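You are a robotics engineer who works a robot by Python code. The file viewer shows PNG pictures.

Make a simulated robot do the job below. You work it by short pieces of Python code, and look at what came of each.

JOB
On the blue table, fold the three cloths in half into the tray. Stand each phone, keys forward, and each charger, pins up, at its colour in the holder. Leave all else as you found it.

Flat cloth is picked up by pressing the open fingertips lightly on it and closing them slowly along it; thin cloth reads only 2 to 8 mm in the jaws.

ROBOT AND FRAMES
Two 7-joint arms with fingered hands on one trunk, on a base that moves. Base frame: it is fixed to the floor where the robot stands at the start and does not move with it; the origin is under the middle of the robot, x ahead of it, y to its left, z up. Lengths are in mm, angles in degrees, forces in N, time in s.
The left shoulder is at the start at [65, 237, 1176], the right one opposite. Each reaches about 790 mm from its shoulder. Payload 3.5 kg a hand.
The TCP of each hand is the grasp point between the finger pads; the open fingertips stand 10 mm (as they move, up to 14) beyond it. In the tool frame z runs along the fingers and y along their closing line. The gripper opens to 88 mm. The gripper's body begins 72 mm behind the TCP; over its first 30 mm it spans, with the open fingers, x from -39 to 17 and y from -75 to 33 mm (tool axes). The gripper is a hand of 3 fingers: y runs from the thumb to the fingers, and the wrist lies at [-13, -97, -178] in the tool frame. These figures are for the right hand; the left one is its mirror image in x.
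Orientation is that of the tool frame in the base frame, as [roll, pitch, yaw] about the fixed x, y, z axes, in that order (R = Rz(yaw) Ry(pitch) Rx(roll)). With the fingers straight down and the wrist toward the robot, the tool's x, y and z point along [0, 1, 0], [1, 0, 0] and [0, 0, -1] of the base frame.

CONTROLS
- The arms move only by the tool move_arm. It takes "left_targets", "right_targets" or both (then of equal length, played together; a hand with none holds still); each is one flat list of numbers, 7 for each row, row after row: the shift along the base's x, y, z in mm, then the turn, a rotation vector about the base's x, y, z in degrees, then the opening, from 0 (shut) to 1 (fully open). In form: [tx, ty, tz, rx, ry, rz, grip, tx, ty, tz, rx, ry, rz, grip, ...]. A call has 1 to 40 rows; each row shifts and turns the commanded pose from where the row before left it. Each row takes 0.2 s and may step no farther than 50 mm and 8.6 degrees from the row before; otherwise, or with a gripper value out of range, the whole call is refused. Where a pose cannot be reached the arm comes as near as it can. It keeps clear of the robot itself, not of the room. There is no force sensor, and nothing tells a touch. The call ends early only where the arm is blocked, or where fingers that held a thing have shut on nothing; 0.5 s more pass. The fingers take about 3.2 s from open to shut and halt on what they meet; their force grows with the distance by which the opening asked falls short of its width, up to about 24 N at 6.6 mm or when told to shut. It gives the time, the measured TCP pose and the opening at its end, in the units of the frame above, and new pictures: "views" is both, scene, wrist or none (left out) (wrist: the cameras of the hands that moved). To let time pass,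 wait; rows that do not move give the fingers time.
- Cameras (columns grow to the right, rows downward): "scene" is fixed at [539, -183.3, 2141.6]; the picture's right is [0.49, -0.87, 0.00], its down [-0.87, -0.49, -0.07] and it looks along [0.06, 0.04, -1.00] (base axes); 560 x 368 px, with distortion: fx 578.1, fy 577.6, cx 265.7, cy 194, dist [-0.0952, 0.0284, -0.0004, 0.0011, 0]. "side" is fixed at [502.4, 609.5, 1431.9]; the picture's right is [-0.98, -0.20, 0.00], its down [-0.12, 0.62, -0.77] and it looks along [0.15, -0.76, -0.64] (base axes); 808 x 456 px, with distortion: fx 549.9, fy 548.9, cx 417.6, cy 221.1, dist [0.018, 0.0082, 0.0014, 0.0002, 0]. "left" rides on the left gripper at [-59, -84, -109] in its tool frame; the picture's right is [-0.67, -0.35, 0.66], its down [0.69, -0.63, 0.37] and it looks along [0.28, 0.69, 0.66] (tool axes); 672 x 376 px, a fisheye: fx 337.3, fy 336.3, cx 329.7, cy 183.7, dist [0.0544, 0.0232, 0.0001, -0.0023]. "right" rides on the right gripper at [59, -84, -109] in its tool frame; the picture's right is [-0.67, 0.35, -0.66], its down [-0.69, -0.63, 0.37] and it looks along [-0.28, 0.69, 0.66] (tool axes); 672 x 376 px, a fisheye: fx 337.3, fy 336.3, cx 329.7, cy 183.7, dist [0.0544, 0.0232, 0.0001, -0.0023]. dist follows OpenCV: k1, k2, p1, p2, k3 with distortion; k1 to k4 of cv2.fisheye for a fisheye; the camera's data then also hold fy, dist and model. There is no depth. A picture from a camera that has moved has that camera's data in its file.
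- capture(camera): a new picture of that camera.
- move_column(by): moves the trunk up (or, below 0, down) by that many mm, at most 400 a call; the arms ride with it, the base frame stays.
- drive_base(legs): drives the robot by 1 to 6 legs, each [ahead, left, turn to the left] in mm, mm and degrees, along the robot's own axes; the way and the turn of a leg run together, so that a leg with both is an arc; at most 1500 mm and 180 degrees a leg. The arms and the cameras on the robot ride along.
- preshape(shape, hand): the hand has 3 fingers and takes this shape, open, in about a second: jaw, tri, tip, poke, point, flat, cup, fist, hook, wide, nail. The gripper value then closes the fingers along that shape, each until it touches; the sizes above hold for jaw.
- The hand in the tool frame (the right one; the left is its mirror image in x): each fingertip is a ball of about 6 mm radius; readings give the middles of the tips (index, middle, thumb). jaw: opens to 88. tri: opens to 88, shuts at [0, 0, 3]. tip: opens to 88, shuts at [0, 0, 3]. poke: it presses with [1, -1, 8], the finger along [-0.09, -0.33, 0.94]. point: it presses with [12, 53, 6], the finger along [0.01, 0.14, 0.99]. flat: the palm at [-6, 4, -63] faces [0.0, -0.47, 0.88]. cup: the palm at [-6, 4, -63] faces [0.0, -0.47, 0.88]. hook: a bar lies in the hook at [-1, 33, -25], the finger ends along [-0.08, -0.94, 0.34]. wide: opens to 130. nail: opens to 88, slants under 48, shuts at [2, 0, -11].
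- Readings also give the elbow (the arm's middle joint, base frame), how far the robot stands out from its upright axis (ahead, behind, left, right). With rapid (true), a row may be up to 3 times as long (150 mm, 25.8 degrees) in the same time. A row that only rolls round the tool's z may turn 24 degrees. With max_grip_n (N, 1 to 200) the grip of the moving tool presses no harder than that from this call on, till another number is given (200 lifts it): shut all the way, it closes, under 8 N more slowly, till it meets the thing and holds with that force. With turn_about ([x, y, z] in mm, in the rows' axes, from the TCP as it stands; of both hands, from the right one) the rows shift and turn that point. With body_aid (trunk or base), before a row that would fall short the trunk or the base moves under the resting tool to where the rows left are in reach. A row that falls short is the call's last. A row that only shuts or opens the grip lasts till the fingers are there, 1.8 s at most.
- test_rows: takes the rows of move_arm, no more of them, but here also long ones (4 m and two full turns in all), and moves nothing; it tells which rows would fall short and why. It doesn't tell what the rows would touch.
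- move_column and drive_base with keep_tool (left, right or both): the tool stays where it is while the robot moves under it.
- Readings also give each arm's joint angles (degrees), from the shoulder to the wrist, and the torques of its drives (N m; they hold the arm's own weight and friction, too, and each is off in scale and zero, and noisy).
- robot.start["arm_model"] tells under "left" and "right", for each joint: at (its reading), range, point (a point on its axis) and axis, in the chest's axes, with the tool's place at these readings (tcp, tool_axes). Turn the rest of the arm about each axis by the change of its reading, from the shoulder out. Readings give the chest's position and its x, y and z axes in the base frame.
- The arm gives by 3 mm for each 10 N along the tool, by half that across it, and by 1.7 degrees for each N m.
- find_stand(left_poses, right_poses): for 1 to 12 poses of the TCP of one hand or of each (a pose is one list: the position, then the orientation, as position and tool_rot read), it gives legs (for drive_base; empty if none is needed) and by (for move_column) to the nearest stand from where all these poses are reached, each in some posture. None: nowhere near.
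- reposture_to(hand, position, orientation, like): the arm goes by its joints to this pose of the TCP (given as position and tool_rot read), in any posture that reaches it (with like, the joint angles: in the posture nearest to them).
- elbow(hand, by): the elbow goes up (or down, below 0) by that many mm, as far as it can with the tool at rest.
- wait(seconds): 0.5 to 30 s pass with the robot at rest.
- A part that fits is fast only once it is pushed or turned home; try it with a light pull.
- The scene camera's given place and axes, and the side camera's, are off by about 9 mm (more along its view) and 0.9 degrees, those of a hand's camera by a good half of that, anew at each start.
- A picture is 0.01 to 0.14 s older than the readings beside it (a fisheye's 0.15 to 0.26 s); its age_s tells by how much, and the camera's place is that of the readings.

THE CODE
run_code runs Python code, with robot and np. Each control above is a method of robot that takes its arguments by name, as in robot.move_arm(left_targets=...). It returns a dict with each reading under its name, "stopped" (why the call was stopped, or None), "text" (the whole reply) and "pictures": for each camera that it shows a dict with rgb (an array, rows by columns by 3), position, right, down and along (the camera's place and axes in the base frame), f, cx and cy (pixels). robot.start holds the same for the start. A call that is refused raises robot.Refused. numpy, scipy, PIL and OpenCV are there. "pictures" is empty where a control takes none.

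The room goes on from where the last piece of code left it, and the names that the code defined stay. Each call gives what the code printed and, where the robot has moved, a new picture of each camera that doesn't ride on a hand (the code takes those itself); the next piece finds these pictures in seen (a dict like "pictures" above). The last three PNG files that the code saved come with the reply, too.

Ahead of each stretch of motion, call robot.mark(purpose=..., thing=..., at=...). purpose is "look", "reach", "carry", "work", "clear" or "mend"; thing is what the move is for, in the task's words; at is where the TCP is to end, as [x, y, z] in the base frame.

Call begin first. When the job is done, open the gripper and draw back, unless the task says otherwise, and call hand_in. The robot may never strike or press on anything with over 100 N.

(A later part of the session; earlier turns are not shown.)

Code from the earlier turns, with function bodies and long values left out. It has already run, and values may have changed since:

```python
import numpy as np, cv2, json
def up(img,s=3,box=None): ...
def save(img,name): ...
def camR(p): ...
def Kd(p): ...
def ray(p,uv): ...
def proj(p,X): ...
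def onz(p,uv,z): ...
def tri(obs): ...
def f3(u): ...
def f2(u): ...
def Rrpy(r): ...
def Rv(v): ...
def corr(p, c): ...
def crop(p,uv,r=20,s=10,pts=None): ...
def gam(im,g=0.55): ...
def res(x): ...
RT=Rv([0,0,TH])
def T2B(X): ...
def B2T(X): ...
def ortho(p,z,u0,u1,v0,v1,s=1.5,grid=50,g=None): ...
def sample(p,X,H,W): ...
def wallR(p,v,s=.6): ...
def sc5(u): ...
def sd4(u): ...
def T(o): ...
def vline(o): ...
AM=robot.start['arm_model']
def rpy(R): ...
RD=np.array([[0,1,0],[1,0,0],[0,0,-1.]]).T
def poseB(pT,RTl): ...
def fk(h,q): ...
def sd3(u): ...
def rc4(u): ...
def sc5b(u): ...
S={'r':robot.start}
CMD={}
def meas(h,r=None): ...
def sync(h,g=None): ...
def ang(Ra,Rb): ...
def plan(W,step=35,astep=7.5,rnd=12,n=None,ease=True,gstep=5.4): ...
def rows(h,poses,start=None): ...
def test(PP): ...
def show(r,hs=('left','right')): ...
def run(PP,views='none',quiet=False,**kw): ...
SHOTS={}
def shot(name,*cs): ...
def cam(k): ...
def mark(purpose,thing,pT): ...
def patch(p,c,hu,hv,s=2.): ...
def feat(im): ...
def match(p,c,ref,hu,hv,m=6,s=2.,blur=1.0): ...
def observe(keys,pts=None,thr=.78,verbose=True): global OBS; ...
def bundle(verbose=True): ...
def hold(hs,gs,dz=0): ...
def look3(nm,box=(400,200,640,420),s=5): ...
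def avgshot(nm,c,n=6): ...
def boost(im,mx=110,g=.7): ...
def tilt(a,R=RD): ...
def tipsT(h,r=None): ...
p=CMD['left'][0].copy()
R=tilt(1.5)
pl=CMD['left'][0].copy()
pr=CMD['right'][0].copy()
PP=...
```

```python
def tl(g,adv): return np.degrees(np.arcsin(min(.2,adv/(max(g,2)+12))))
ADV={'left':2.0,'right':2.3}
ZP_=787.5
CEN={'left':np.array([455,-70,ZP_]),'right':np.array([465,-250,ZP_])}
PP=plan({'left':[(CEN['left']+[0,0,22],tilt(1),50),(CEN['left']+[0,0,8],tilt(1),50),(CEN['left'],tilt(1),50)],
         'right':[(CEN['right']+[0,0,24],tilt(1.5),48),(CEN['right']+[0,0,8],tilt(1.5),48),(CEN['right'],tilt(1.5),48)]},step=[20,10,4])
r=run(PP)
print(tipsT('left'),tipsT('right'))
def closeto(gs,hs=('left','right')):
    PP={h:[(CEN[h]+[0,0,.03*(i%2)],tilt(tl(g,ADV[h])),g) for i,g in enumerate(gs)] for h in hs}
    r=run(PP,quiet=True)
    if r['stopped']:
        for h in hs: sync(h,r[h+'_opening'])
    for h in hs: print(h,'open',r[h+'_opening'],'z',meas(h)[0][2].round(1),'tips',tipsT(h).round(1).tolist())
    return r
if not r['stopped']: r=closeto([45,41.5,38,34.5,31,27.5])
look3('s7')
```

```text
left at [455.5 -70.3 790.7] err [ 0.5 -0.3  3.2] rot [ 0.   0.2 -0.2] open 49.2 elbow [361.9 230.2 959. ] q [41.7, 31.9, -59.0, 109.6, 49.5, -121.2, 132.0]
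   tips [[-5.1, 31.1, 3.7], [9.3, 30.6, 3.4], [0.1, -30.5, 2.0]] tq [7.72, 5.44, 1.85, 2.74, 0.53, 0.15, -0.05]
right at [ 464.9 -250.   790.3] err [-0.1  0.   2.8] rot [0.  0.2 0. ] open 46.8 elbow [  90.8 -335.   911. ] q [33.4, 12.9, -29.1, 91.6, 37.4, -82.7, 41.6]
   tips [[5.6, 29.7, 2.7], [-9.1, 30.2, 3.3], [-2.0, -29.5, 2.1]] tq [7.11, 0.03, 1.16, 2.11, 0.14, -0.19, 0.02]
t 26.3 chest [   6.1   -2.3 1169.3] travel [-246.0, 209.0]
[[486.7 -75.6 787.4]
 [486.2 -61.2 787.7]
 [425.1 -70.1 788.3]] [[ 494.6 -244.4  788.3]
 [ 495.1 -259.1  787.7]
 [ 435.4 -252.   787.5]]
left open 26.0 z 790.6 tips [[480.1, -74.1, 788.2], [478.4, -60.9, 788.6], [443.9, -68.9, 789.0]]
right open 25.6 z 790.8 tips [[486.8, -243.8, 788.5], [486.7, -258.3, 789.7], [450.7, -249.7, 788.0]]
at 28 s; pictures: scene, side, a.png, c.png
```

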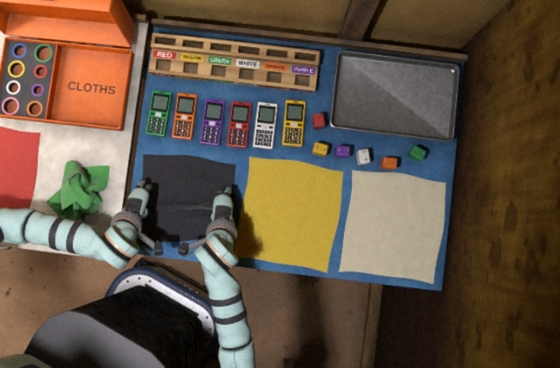

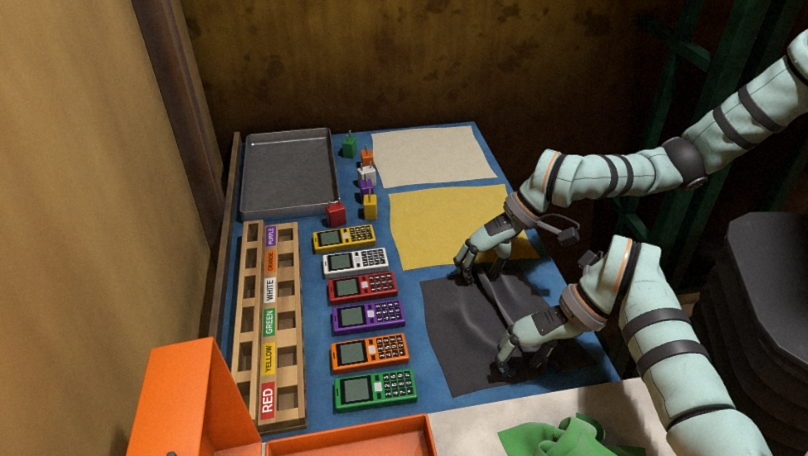

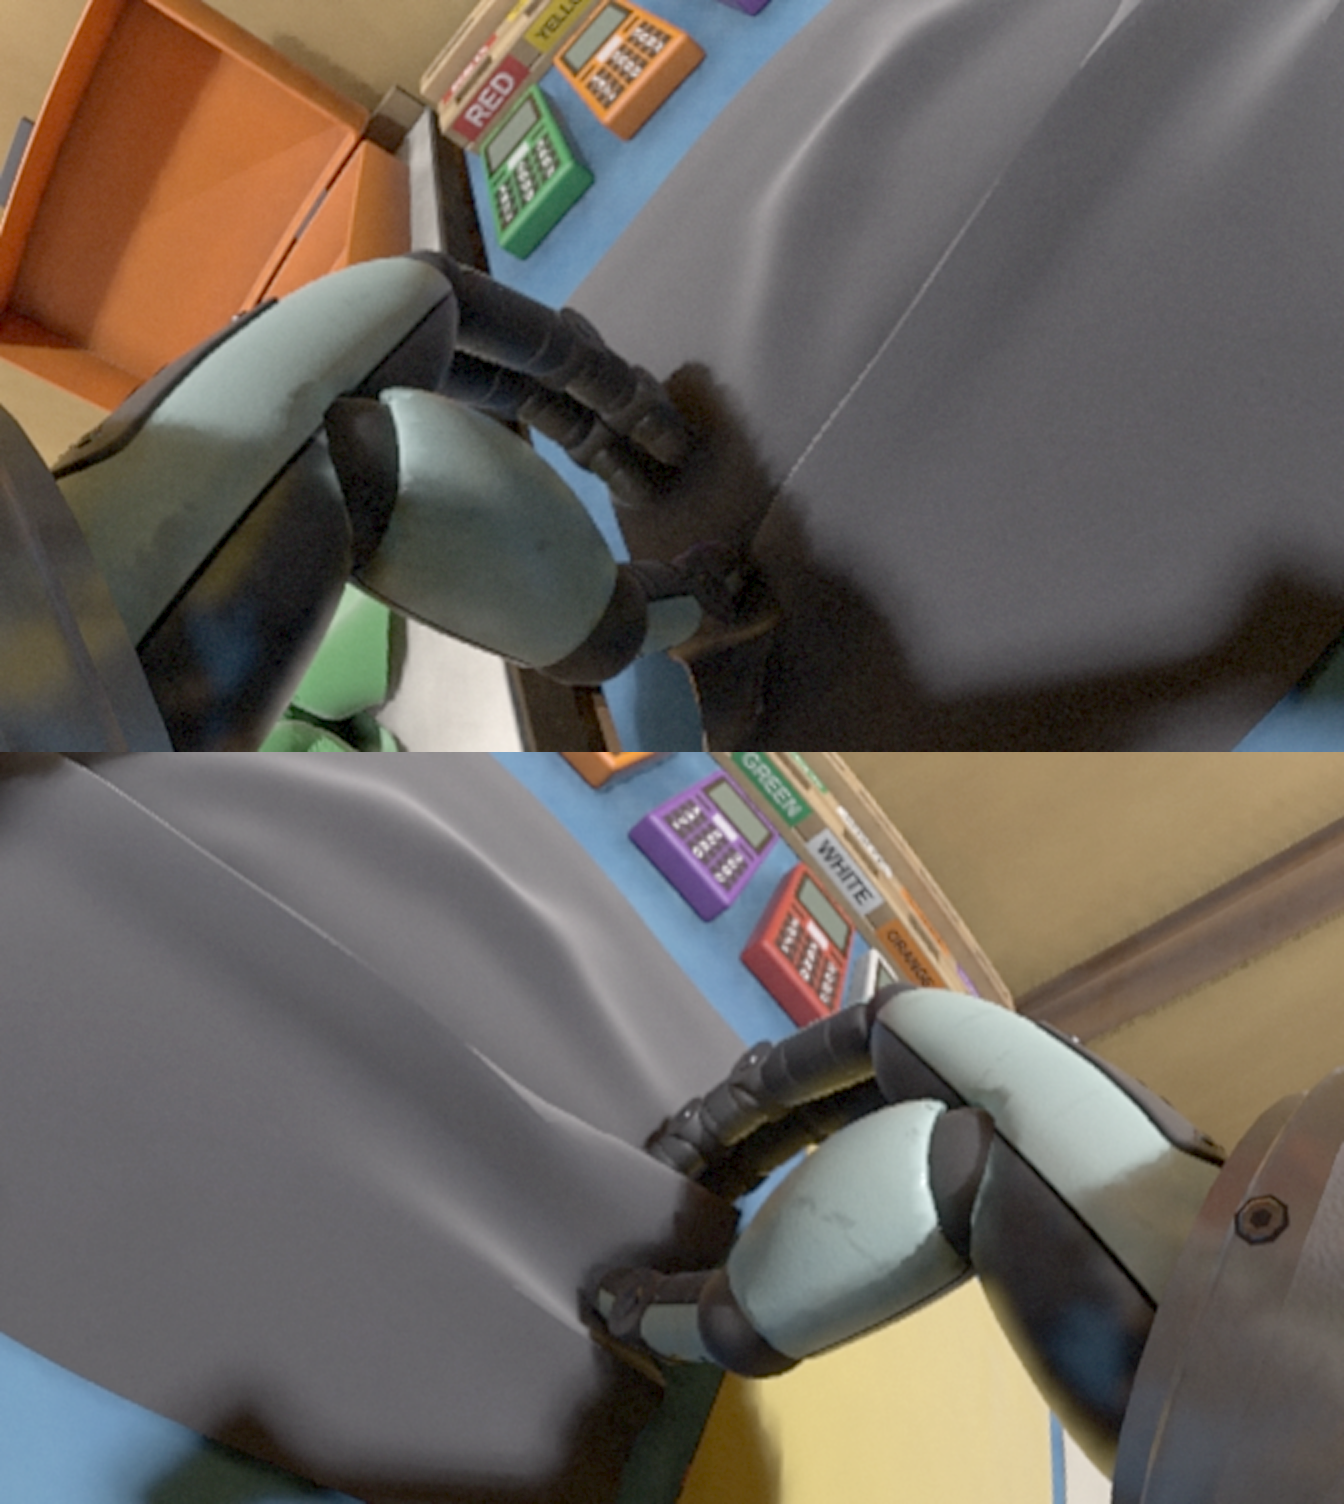

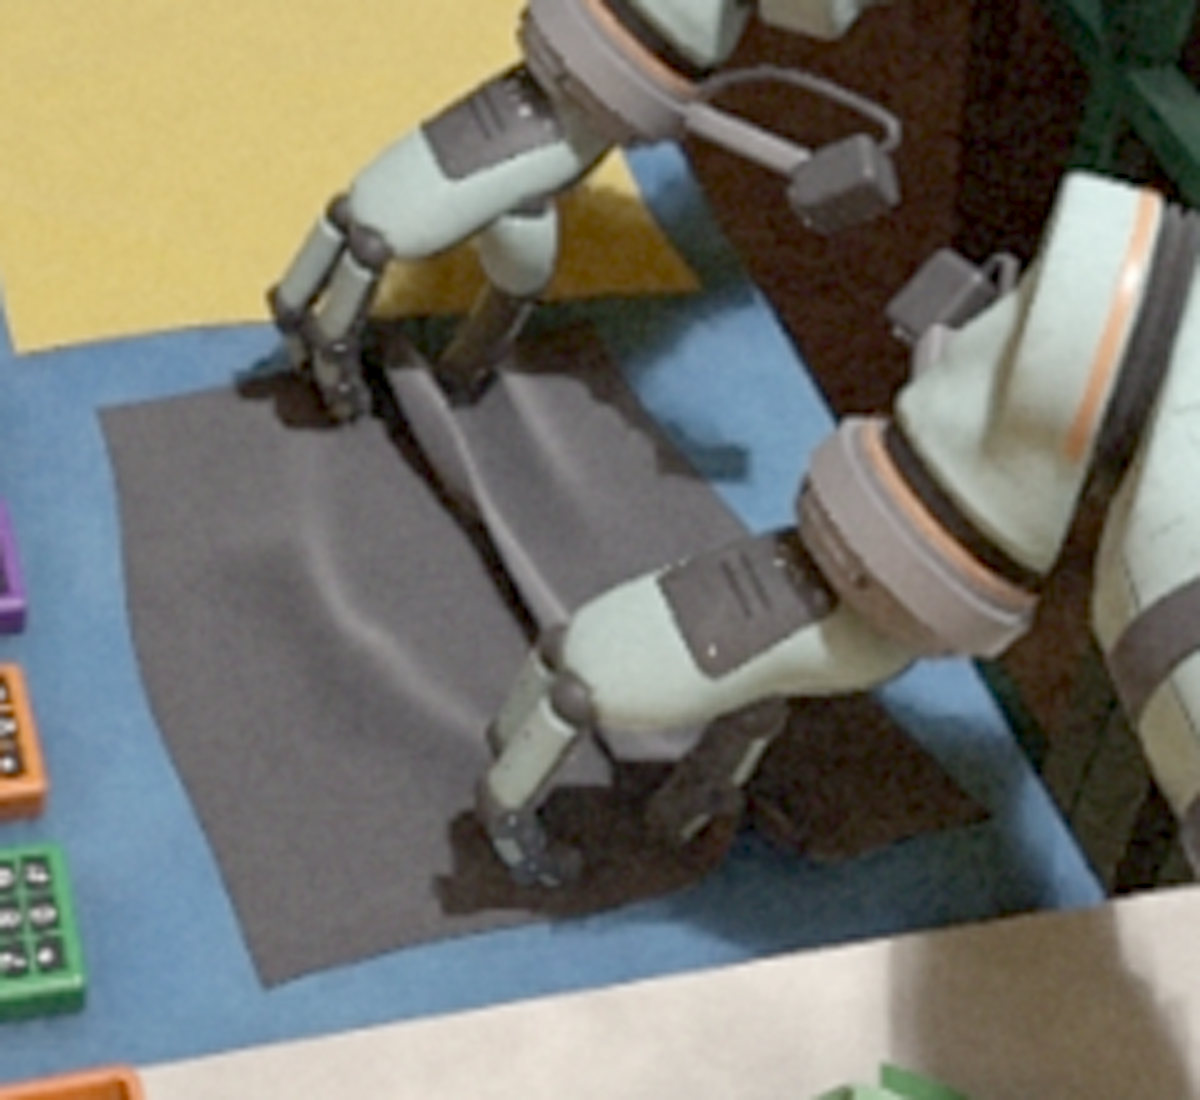

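```python
show(S['r'])
a=avgshot('s7','right',3);b=avgshot('s7','side',3);c=avgshot('s7','left',4)
save(boost(up(a,5,(220,150,450,340))),'a.png');save(boost(up(b,9,(460,300,620,410)),70),'b.png');save(boost(up(c,6,(260,170,470,376)),60),'c.png')
```

```text
left at [458.6 -69.9 790.6] err [3.6 0.1 3.1] rot [ 0.  -0.3  0.2] open 26.0 elbow [359.2 229.1 957. ] q [41.4, 31.5, -59.8, 109.8, 46.8, -121.9, 133.0]
   tips [[-4.3, 21.4, 3.6], [8.9, 19.7, 3.1], [1.0, -14.7, 0.8]] tq [5.76, 1.52, -0.6, 4.63, 2.23, 1.22, -0.06]
right at [ 466.9 -249.3  790.8] err [1.9 0.7 3.3] rot [-0.1 -0.3  0.2] open 25.6 elbow [  84.6 -336.7  909. ] q [32.3, 13.4, -29.6, 92.8, 35.3, -79.9, 41.1]
   tips [[5.4, 19.8, 3.5], [-9.1, 19.7, 2.4], [-0.4, -16.3, 1.8]] tq [4.59, 0.57, 0.13, 0.82, 0.37, -1.06, -0.01]
t 28.0 chest [   7.7   -2.1 1169.3] travel [-246.0, 209.0]
at 28 s; pictures: a.png, b.png, c.png
```

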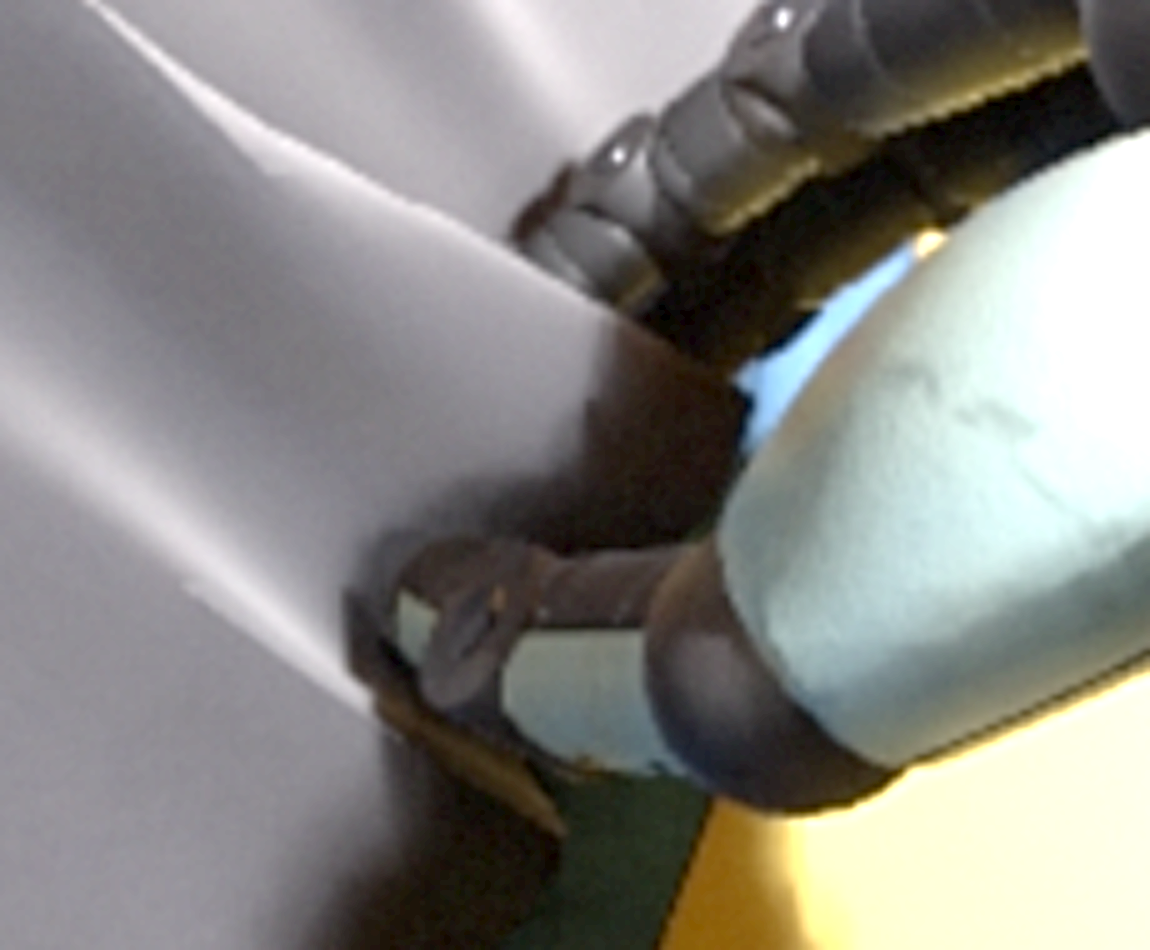

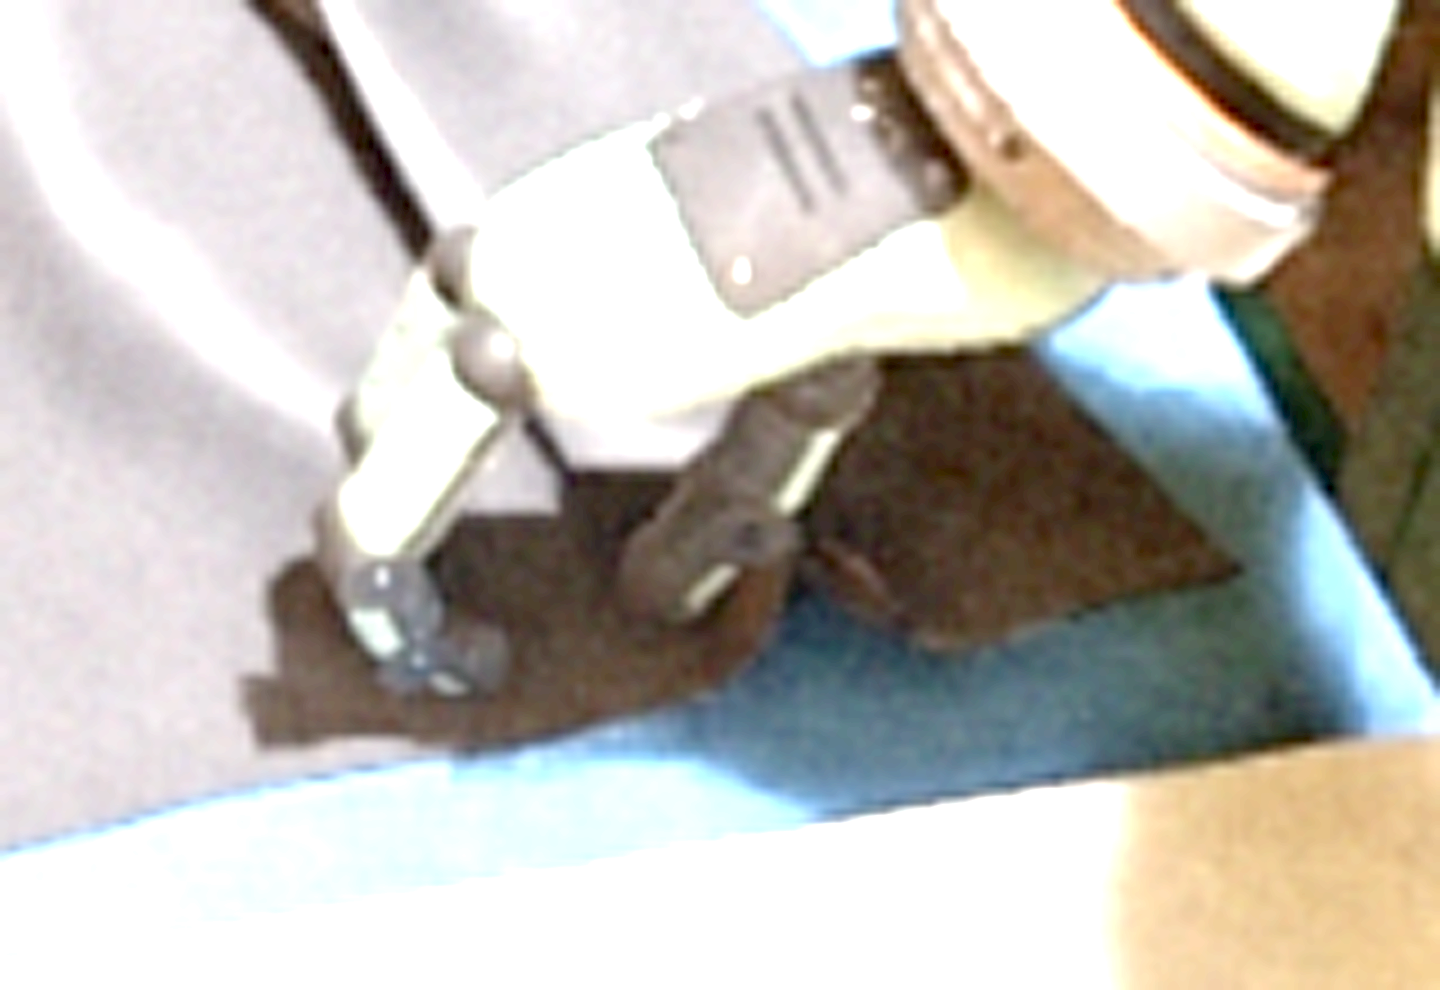

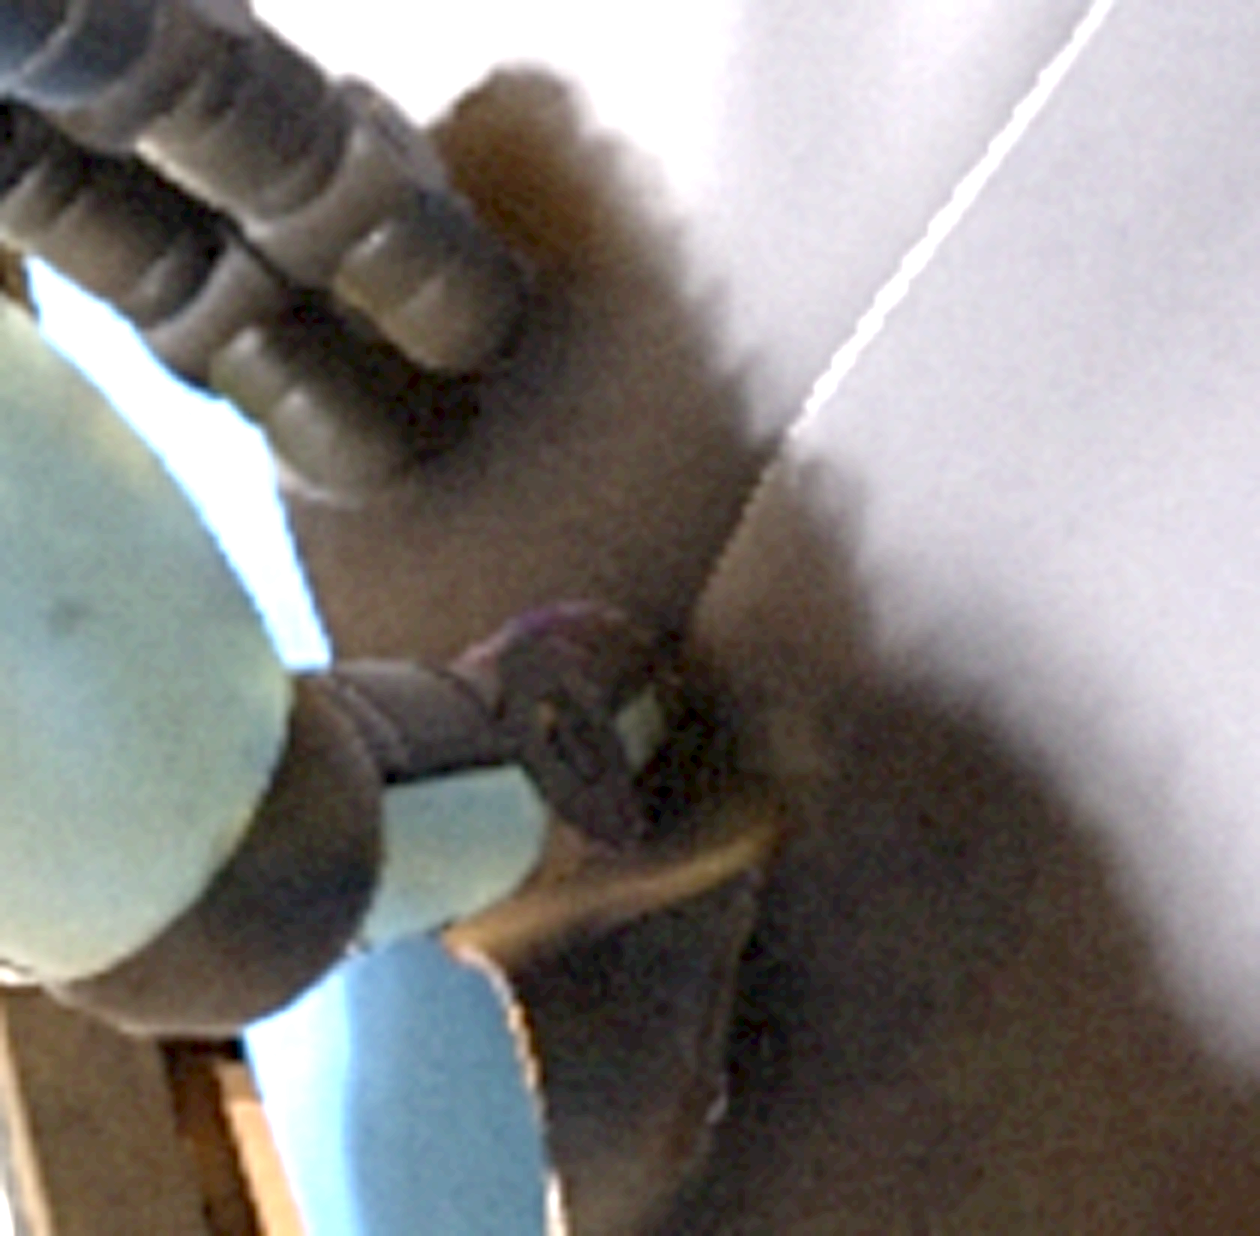

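```python
def jac(h,q,Rc):
    m=AM[h];R=np.eye(3);t=np.zeros(3);A=[];Pp=[]
    for i in range(7):
        a=np.array(m['axis'][i]);a=a/np.linalg.norm(a);p=np.array(m['point'][i]);A.append(R@a);Pp.append(R@p+t)
        Ri=Rv(a*(q[i]-m['at'][i]));t=t+R@(p-Ri@p);R=R@Ri
    tcp=R@np.array(m['tcp'])+t
    J=np.array([np.r_[RT.T@Rc@np.cross(a,(tcp-p)/1000),RT.T@Rc@a] for a,p in zip(A,Pp)])
    return J
def wrench(h,q,tq,tq0):
    J=jac(h,q,np.array(S['r']['chest axes']).T);w=1/np.array([.6,.6,.5,.5,.2,.2,.05])
    A=np.vstack([-J*w[:,None],np.diag([.01,.01,.01,5,5,8])]);b=np.r_[(np.array(tq)-tq0)*w,np.zeros(6)]
    x=np.linalg.lstsq(A,b,rcond=None)[0];return np.round(x,2).tolist(),np.round(-J@x-(np.array(tq)-tq0),2).tolist()
L0=np.array([12.07,3.92,4.17,4.85,-0.42,-0.18,0.12]);R0=np.array([10.13,0.11,2.21,4.9,-0.02,0.35,0.09])
print('L s2',wrench('left',[42.3,33.1,-58.4,109.0,50.2,-119.1,130.4],[11.24,3.35,3.74,4.1,0.14,-0.01,0.1],L0))
print('L s5',wrench('left',[42.1,32.8,-58.9,109.0,48.5,-119.4,130.8],[8.24,5.08,1.2,2.5,0.98,0.43,-0.03],L0))
print('L down',wrench('left',[41.7,31.9,-59.0,109.6,49.5,-121.2,132.0],[7.72,5.44,1.85,2.74,0.53,0.15,-0.05],L0))
print('L s7',wrench('left',S['r']['left_joint angles'],S['r']['left_joint torques'],L0))
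print('R down',wrench('right',[33.4,12.9,-29.1,91.6,37.4,-82.7,41.6],[7.11,0.03,1.16,2.11,0.14,-0.19,0.02],R0))
print('R s7',wrench('right',S['r']['right_joint angles'],S['r']['right_joint torques'],R0))
```

```text
L s2 ([0.24, 0.61, 2.64, -0.04, -0.1, -0.01], [-0.22, 0.27, -0.32, 0.33, -0.16, 0.08, -0.0])
L s5 ([0.05, -0.73, 10.74, -0.01, -0.13, 0.04], [-0.7, -0.72, 0.12, 0.01, -0.16, -0.14, 0.01])
L down ([0.05, -2.16, 9.36, 0.02, -0.04, 0.04], [0.17, -0.41, -0.16, -0.2, 0.04, -0.15, 0.01])
L s7 ([9.09, -0.6, 9.79, 0.01, -0.02, 0.0], [-0.02, -0.09, -0.04, -0.02, -0.02, -0.02, 0.0])
R down ([-1.24, -0.45, 7.73, 0.04, -0.06, -0.01], [-0.14, 0.48, -0.27, 0.2, -0.02, 0.09, 0.0])
R s7 ([3.29, -0.3, 10.0, 0.04, -0.1, 0.03], [-0.33, 0.66, -0.13, 0.24, 0.03, 0.19, -0.01])
at 28 s; pictures: none, as the robot has not moved
```

```python
ADV={'left':3.2,'right':2.6}
gs=[24,20.5,17,13.5,10,6.5,3,0,0,0]
PR=[(CEN['right']+[0,0,.03*(i%2)],tilt(tl(max(g,8),ADV['right'])),g) for i,g in enumerate(gs)]
pl=CEN['left'].copy()
PL=[(pl+[1,0,8],tilt(3),30),(pl+[2,0,20],tilt(2.5),35.4),(pl+[4,0,28],tilt(2.2),40.8)]+[(pl+[6,0,30],tilt(2),g) for g in [46,51.5,57,62,66,66,66]]
r=run({'left':PL,'right':PR})
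if r['stopped']: sync('left',r['left_opening']);sync('right',0)
print(tipsT('right'),wrench('right',r['right_joint angles'],r['right_joint torques'],R0))
look3('s8')
```

```text
left at [461.2 -69.9 816.9] err [ 0.2  0.1 -0.6] rot [ 0.  -0.1  0.1] open 67.6 elbow [361.1 228.3 958. ] q [41.5, 31.3, -55.2, 112.7, 52.3, -127.4, 132.5]
   tips [[-4.4, 38.8, 4.0], [9.2, 37.7, 4.5], [0.5, -39.8, 2.7]] tq [11.91, 4.11, 4.63, 5.42, -0.48, -0.23, 0.1]
right at [ 465.  -249.9  789.1] err [-0.   0.1  1.6] rot [-0.  -0.2 -0.1] open 3.2 elbow [  70.9 -338.5  903. ] q [29.8, 14.4, -30.4, 94.8, 31.0, -74.2, 40.5]
   tips [[6.8, 5.3, 3.1], [-9.6, 6.7, 2.1], [-0.6, 0.2, -0.5]] tq [7.14, 0.43, 1.75, 3.63, 0.13, -0.13, 0.03]
t 31.1 chest [   7.4   -2.8 1169.1] travel [-246.0, 209.0]
[[ 470.7 -243.1  786.7]
 [ 471.9 -259.5  787.9]
 [ 465.1 -250.5  789.6]] ([2.71, 0.19, 3.33, -0.02, 0.05, -0.01], [0.53, 0.32, -0.37, -0.11, 0.04, -0.08, 0.01])
at 31 s; pictures: scene, side, a.png, c.png
```

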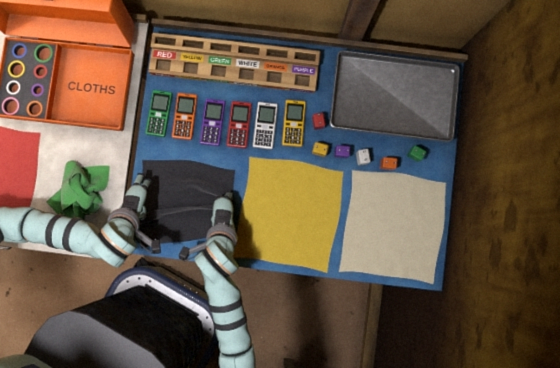

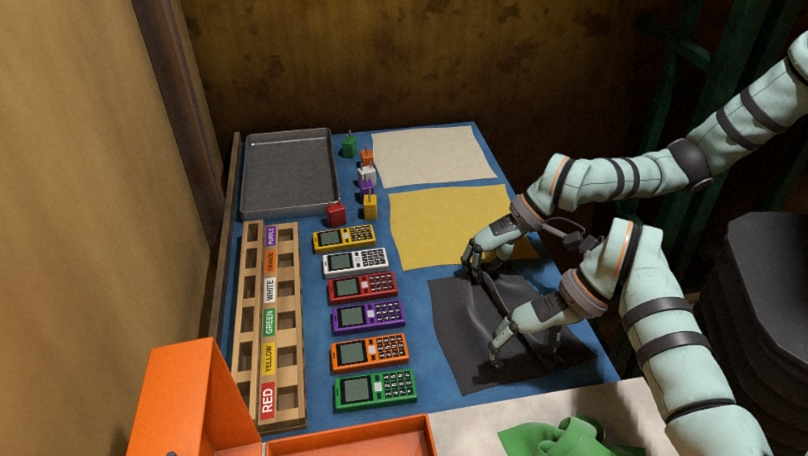

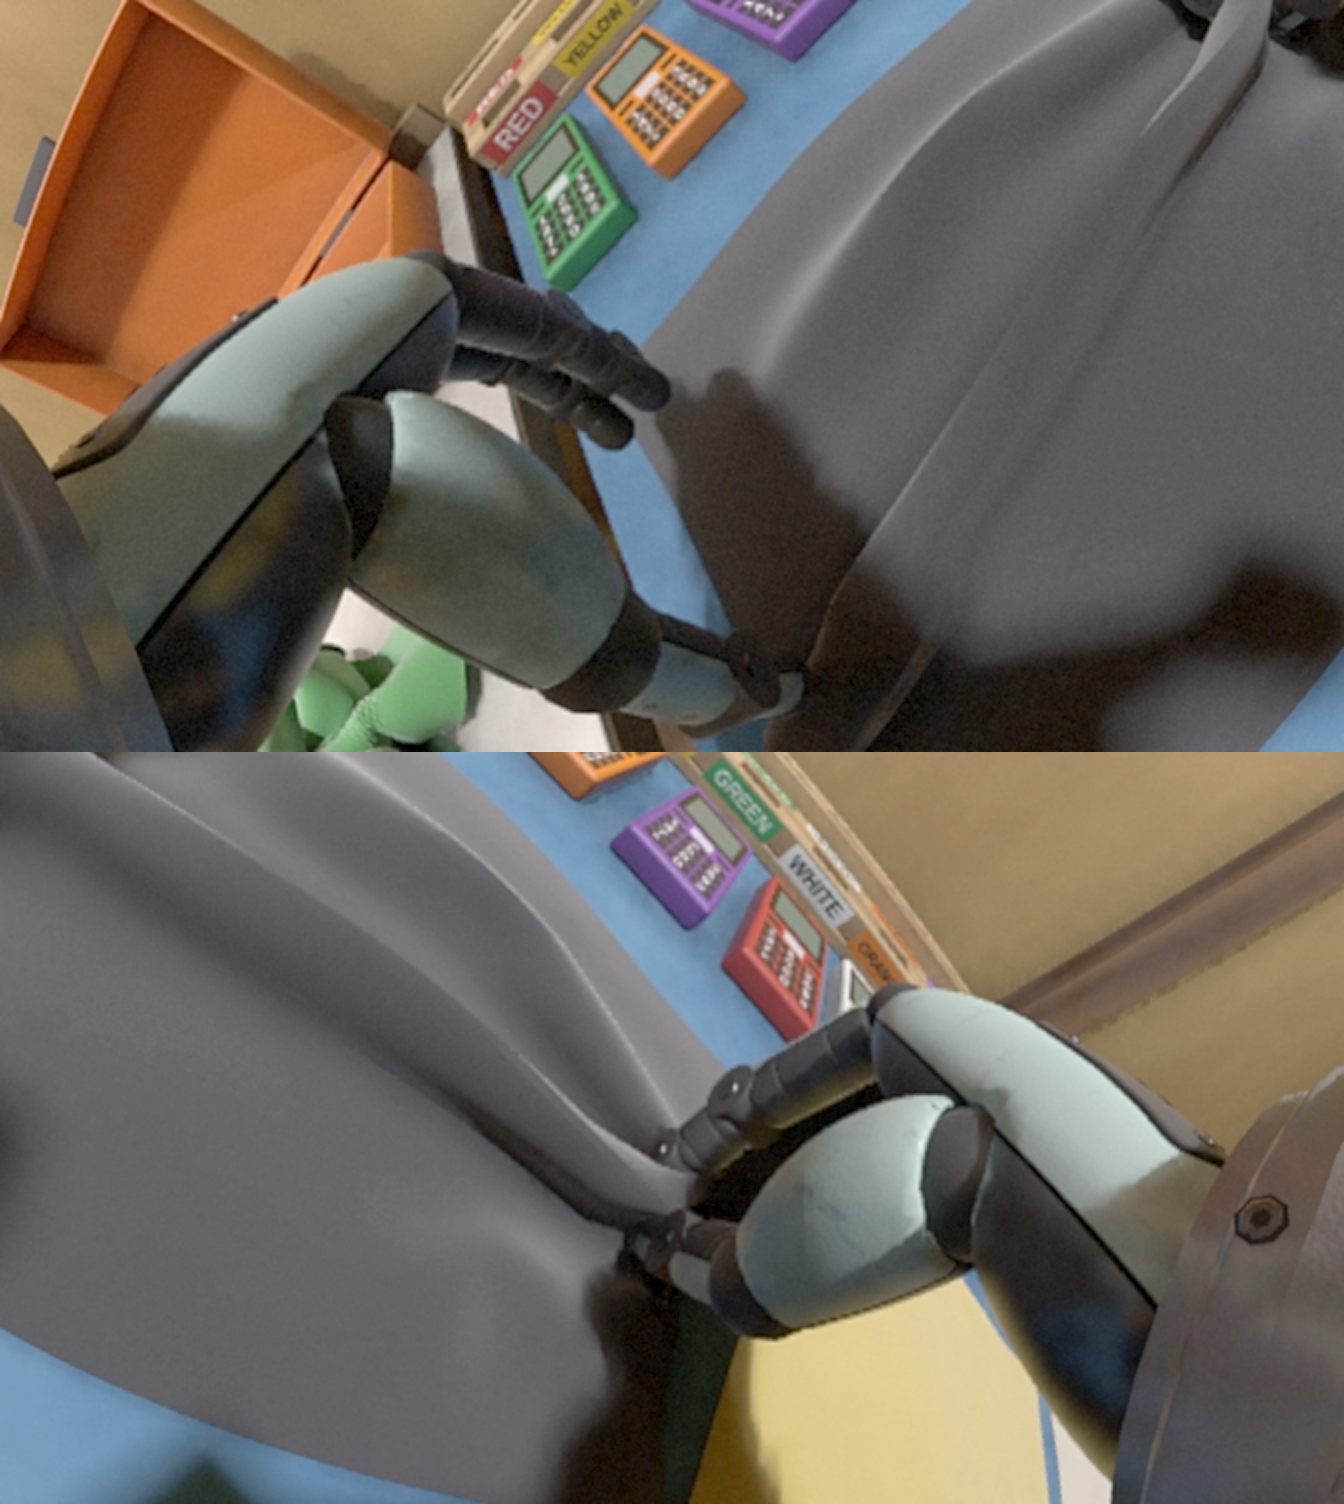

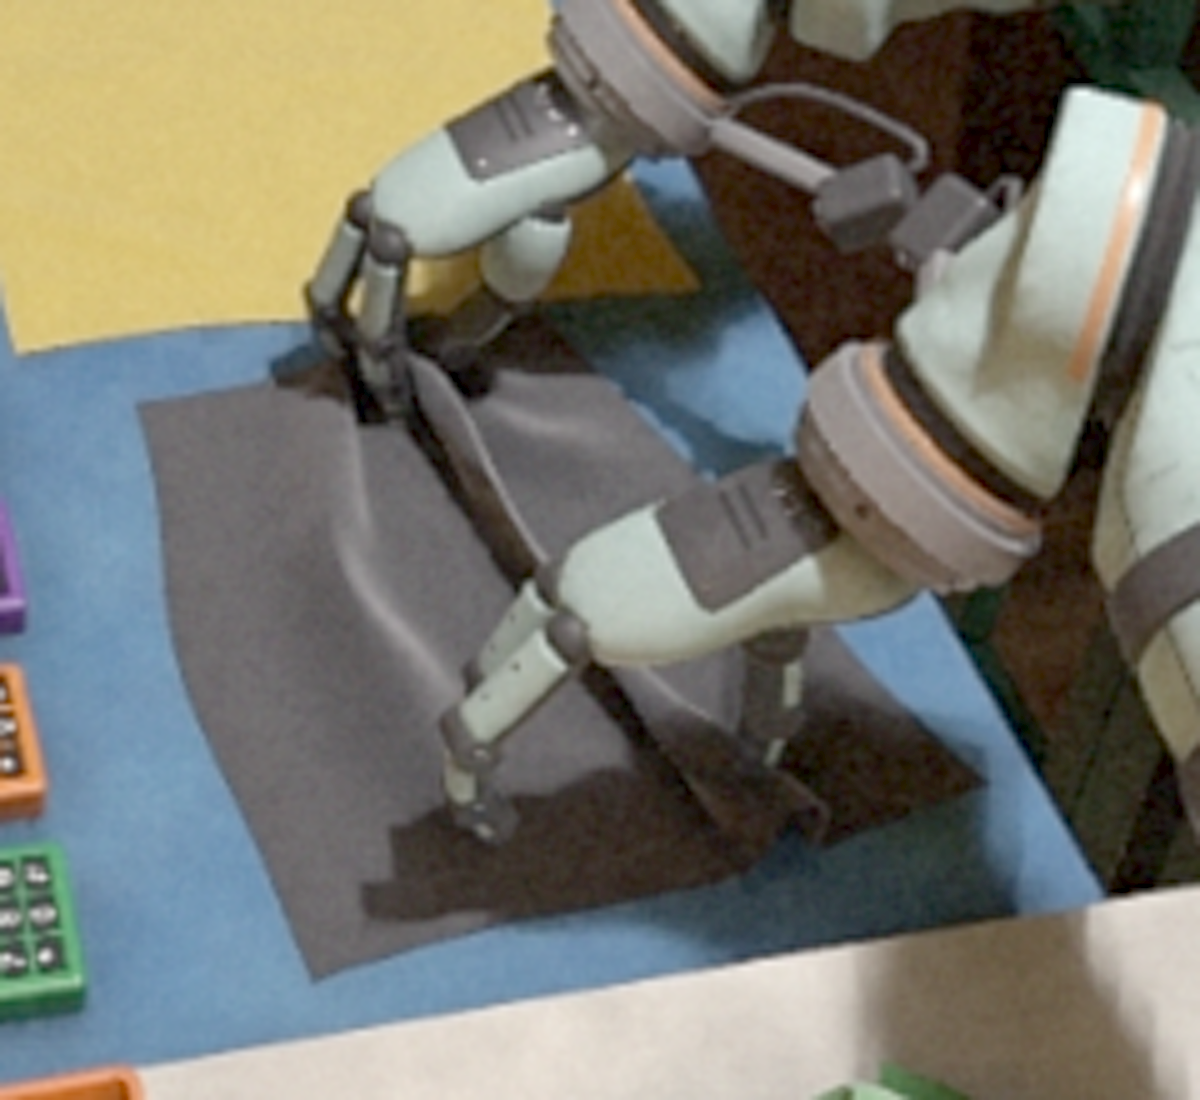

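```python
avgshot('s8','scene',3);avgshot('s8','side',3)
save(np.hstack([boost(ortho(cam('s8_scene'),782,320,620,-320,0,2.5,20),140),boost(ortho(cam('s8_side'),782,320,620,-320,0,2.5,20),110)]),'a.png')
save(np.hstack([boost(ortho(cam('s8_left'),782,320,620,-320,0,2.5,20),120),boost(ortho(cam('s8_right'),782,320,620,-320,0,2.5,20),120)]),'b.png')
```

```text
at 31 s; pictures: a.png, b.png
```

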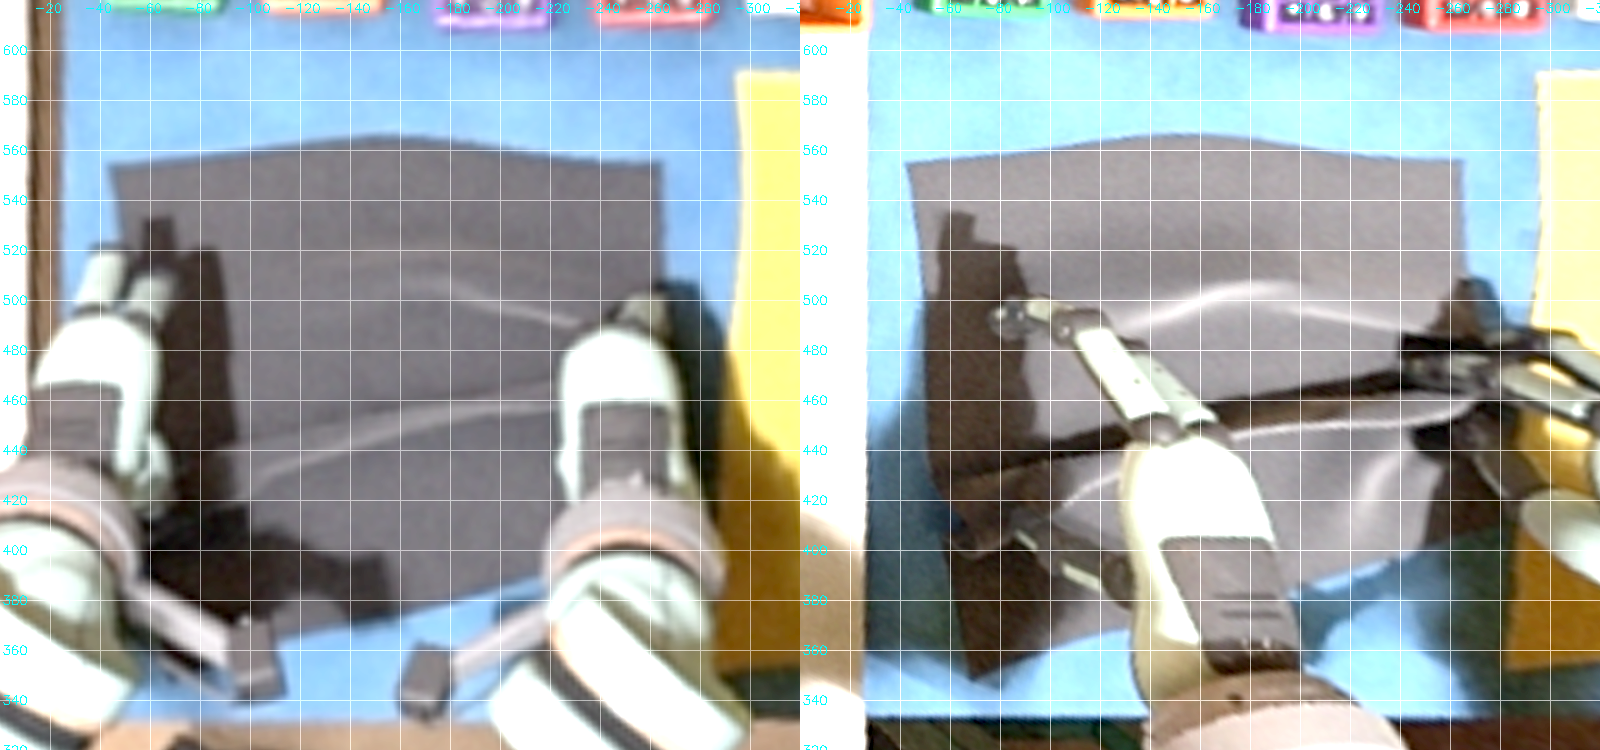

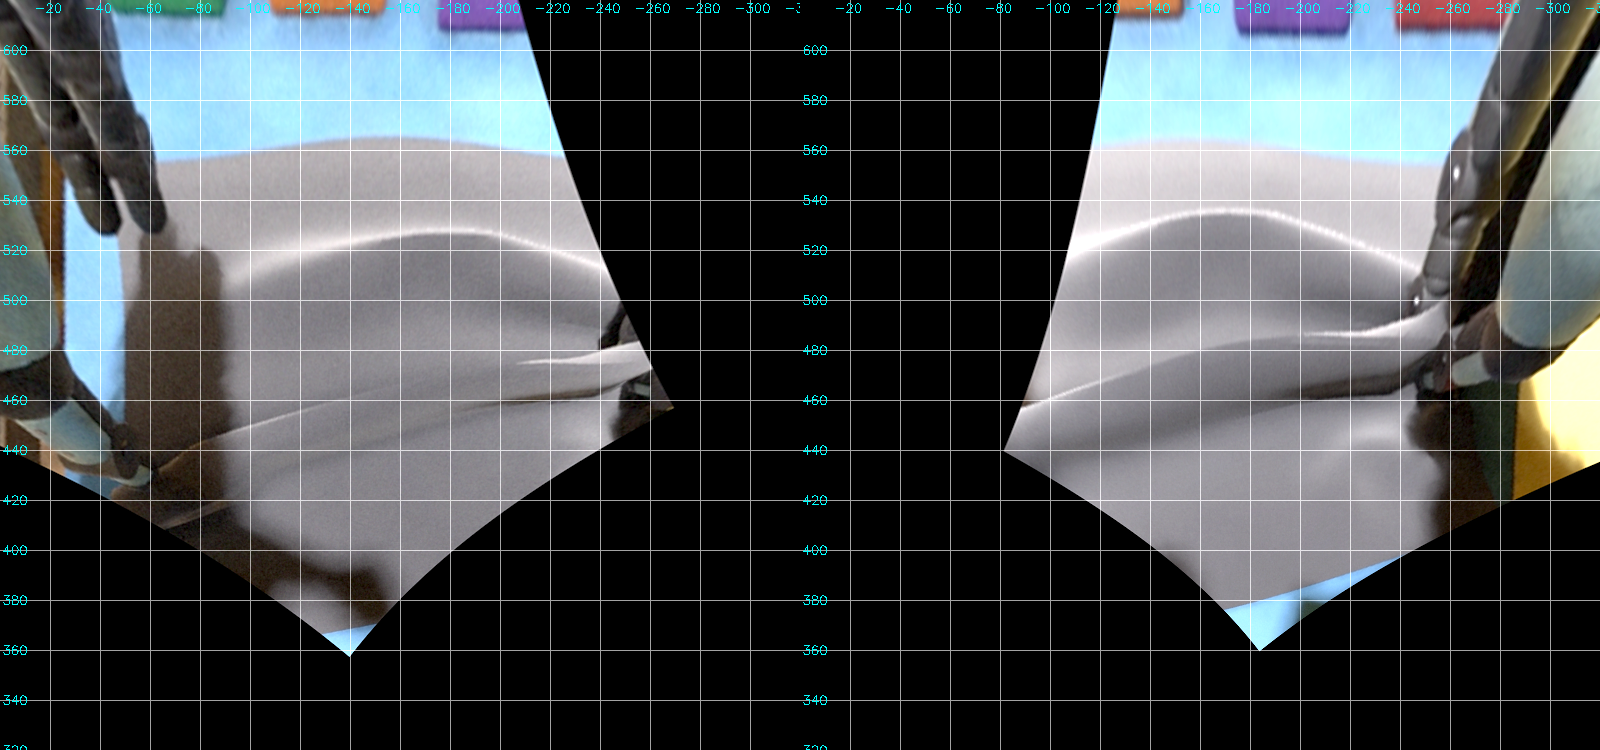

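```python
mark('mend','black cloth',(462,-70,790))
PP=plan({'left':[((464,-70,812),tilt(2),32),((464,-70,796),tilt(2),32),((464,-70,788.5),tilt(2),32)]},step=[20,12,5],gstep=6.5)
r=run(PP,quiet=True)
PP=plan({'left':[((490,-70,788.5),tilt(2),32),((490,-70,797),tilt(2),32),((478,-70,803),tilt(2),32)]},step=[8,6,10])
r=run(PP)
look3('s9')
save(np.hstack([boost(ortho(cam('s9_left'),782,320,620,-320,0,2.5,20),140),boost(ortho(cam('s9_side'),782,320,620,-320,0,2.5,20),110)]),'a.png')
```

```text
left at [478.4 -70.5 802.5] err [ 0.4 -0.5 -0.5] rot [ 0.  -0.1  0.1] open 31.2 elbow [370.4 229.9 967. ] q [43.7, 33.0, -57.6, 108.6, 49.9, -119.9, 130.1]
   tips [[-4.9, 22.4, 2.8], [9.9, 22.3, 2.8], [-0.1, -22.3, 2.7]] tq [12.3, 4.09, 4.52, 4.86, -0.45, -0.31, 0.09]
t 35.2 chest [   7.5   -2.9 1168.5] travel [-246.0, 209.0]
at 35 s; pictures: scene, side, c.png, a.png
```

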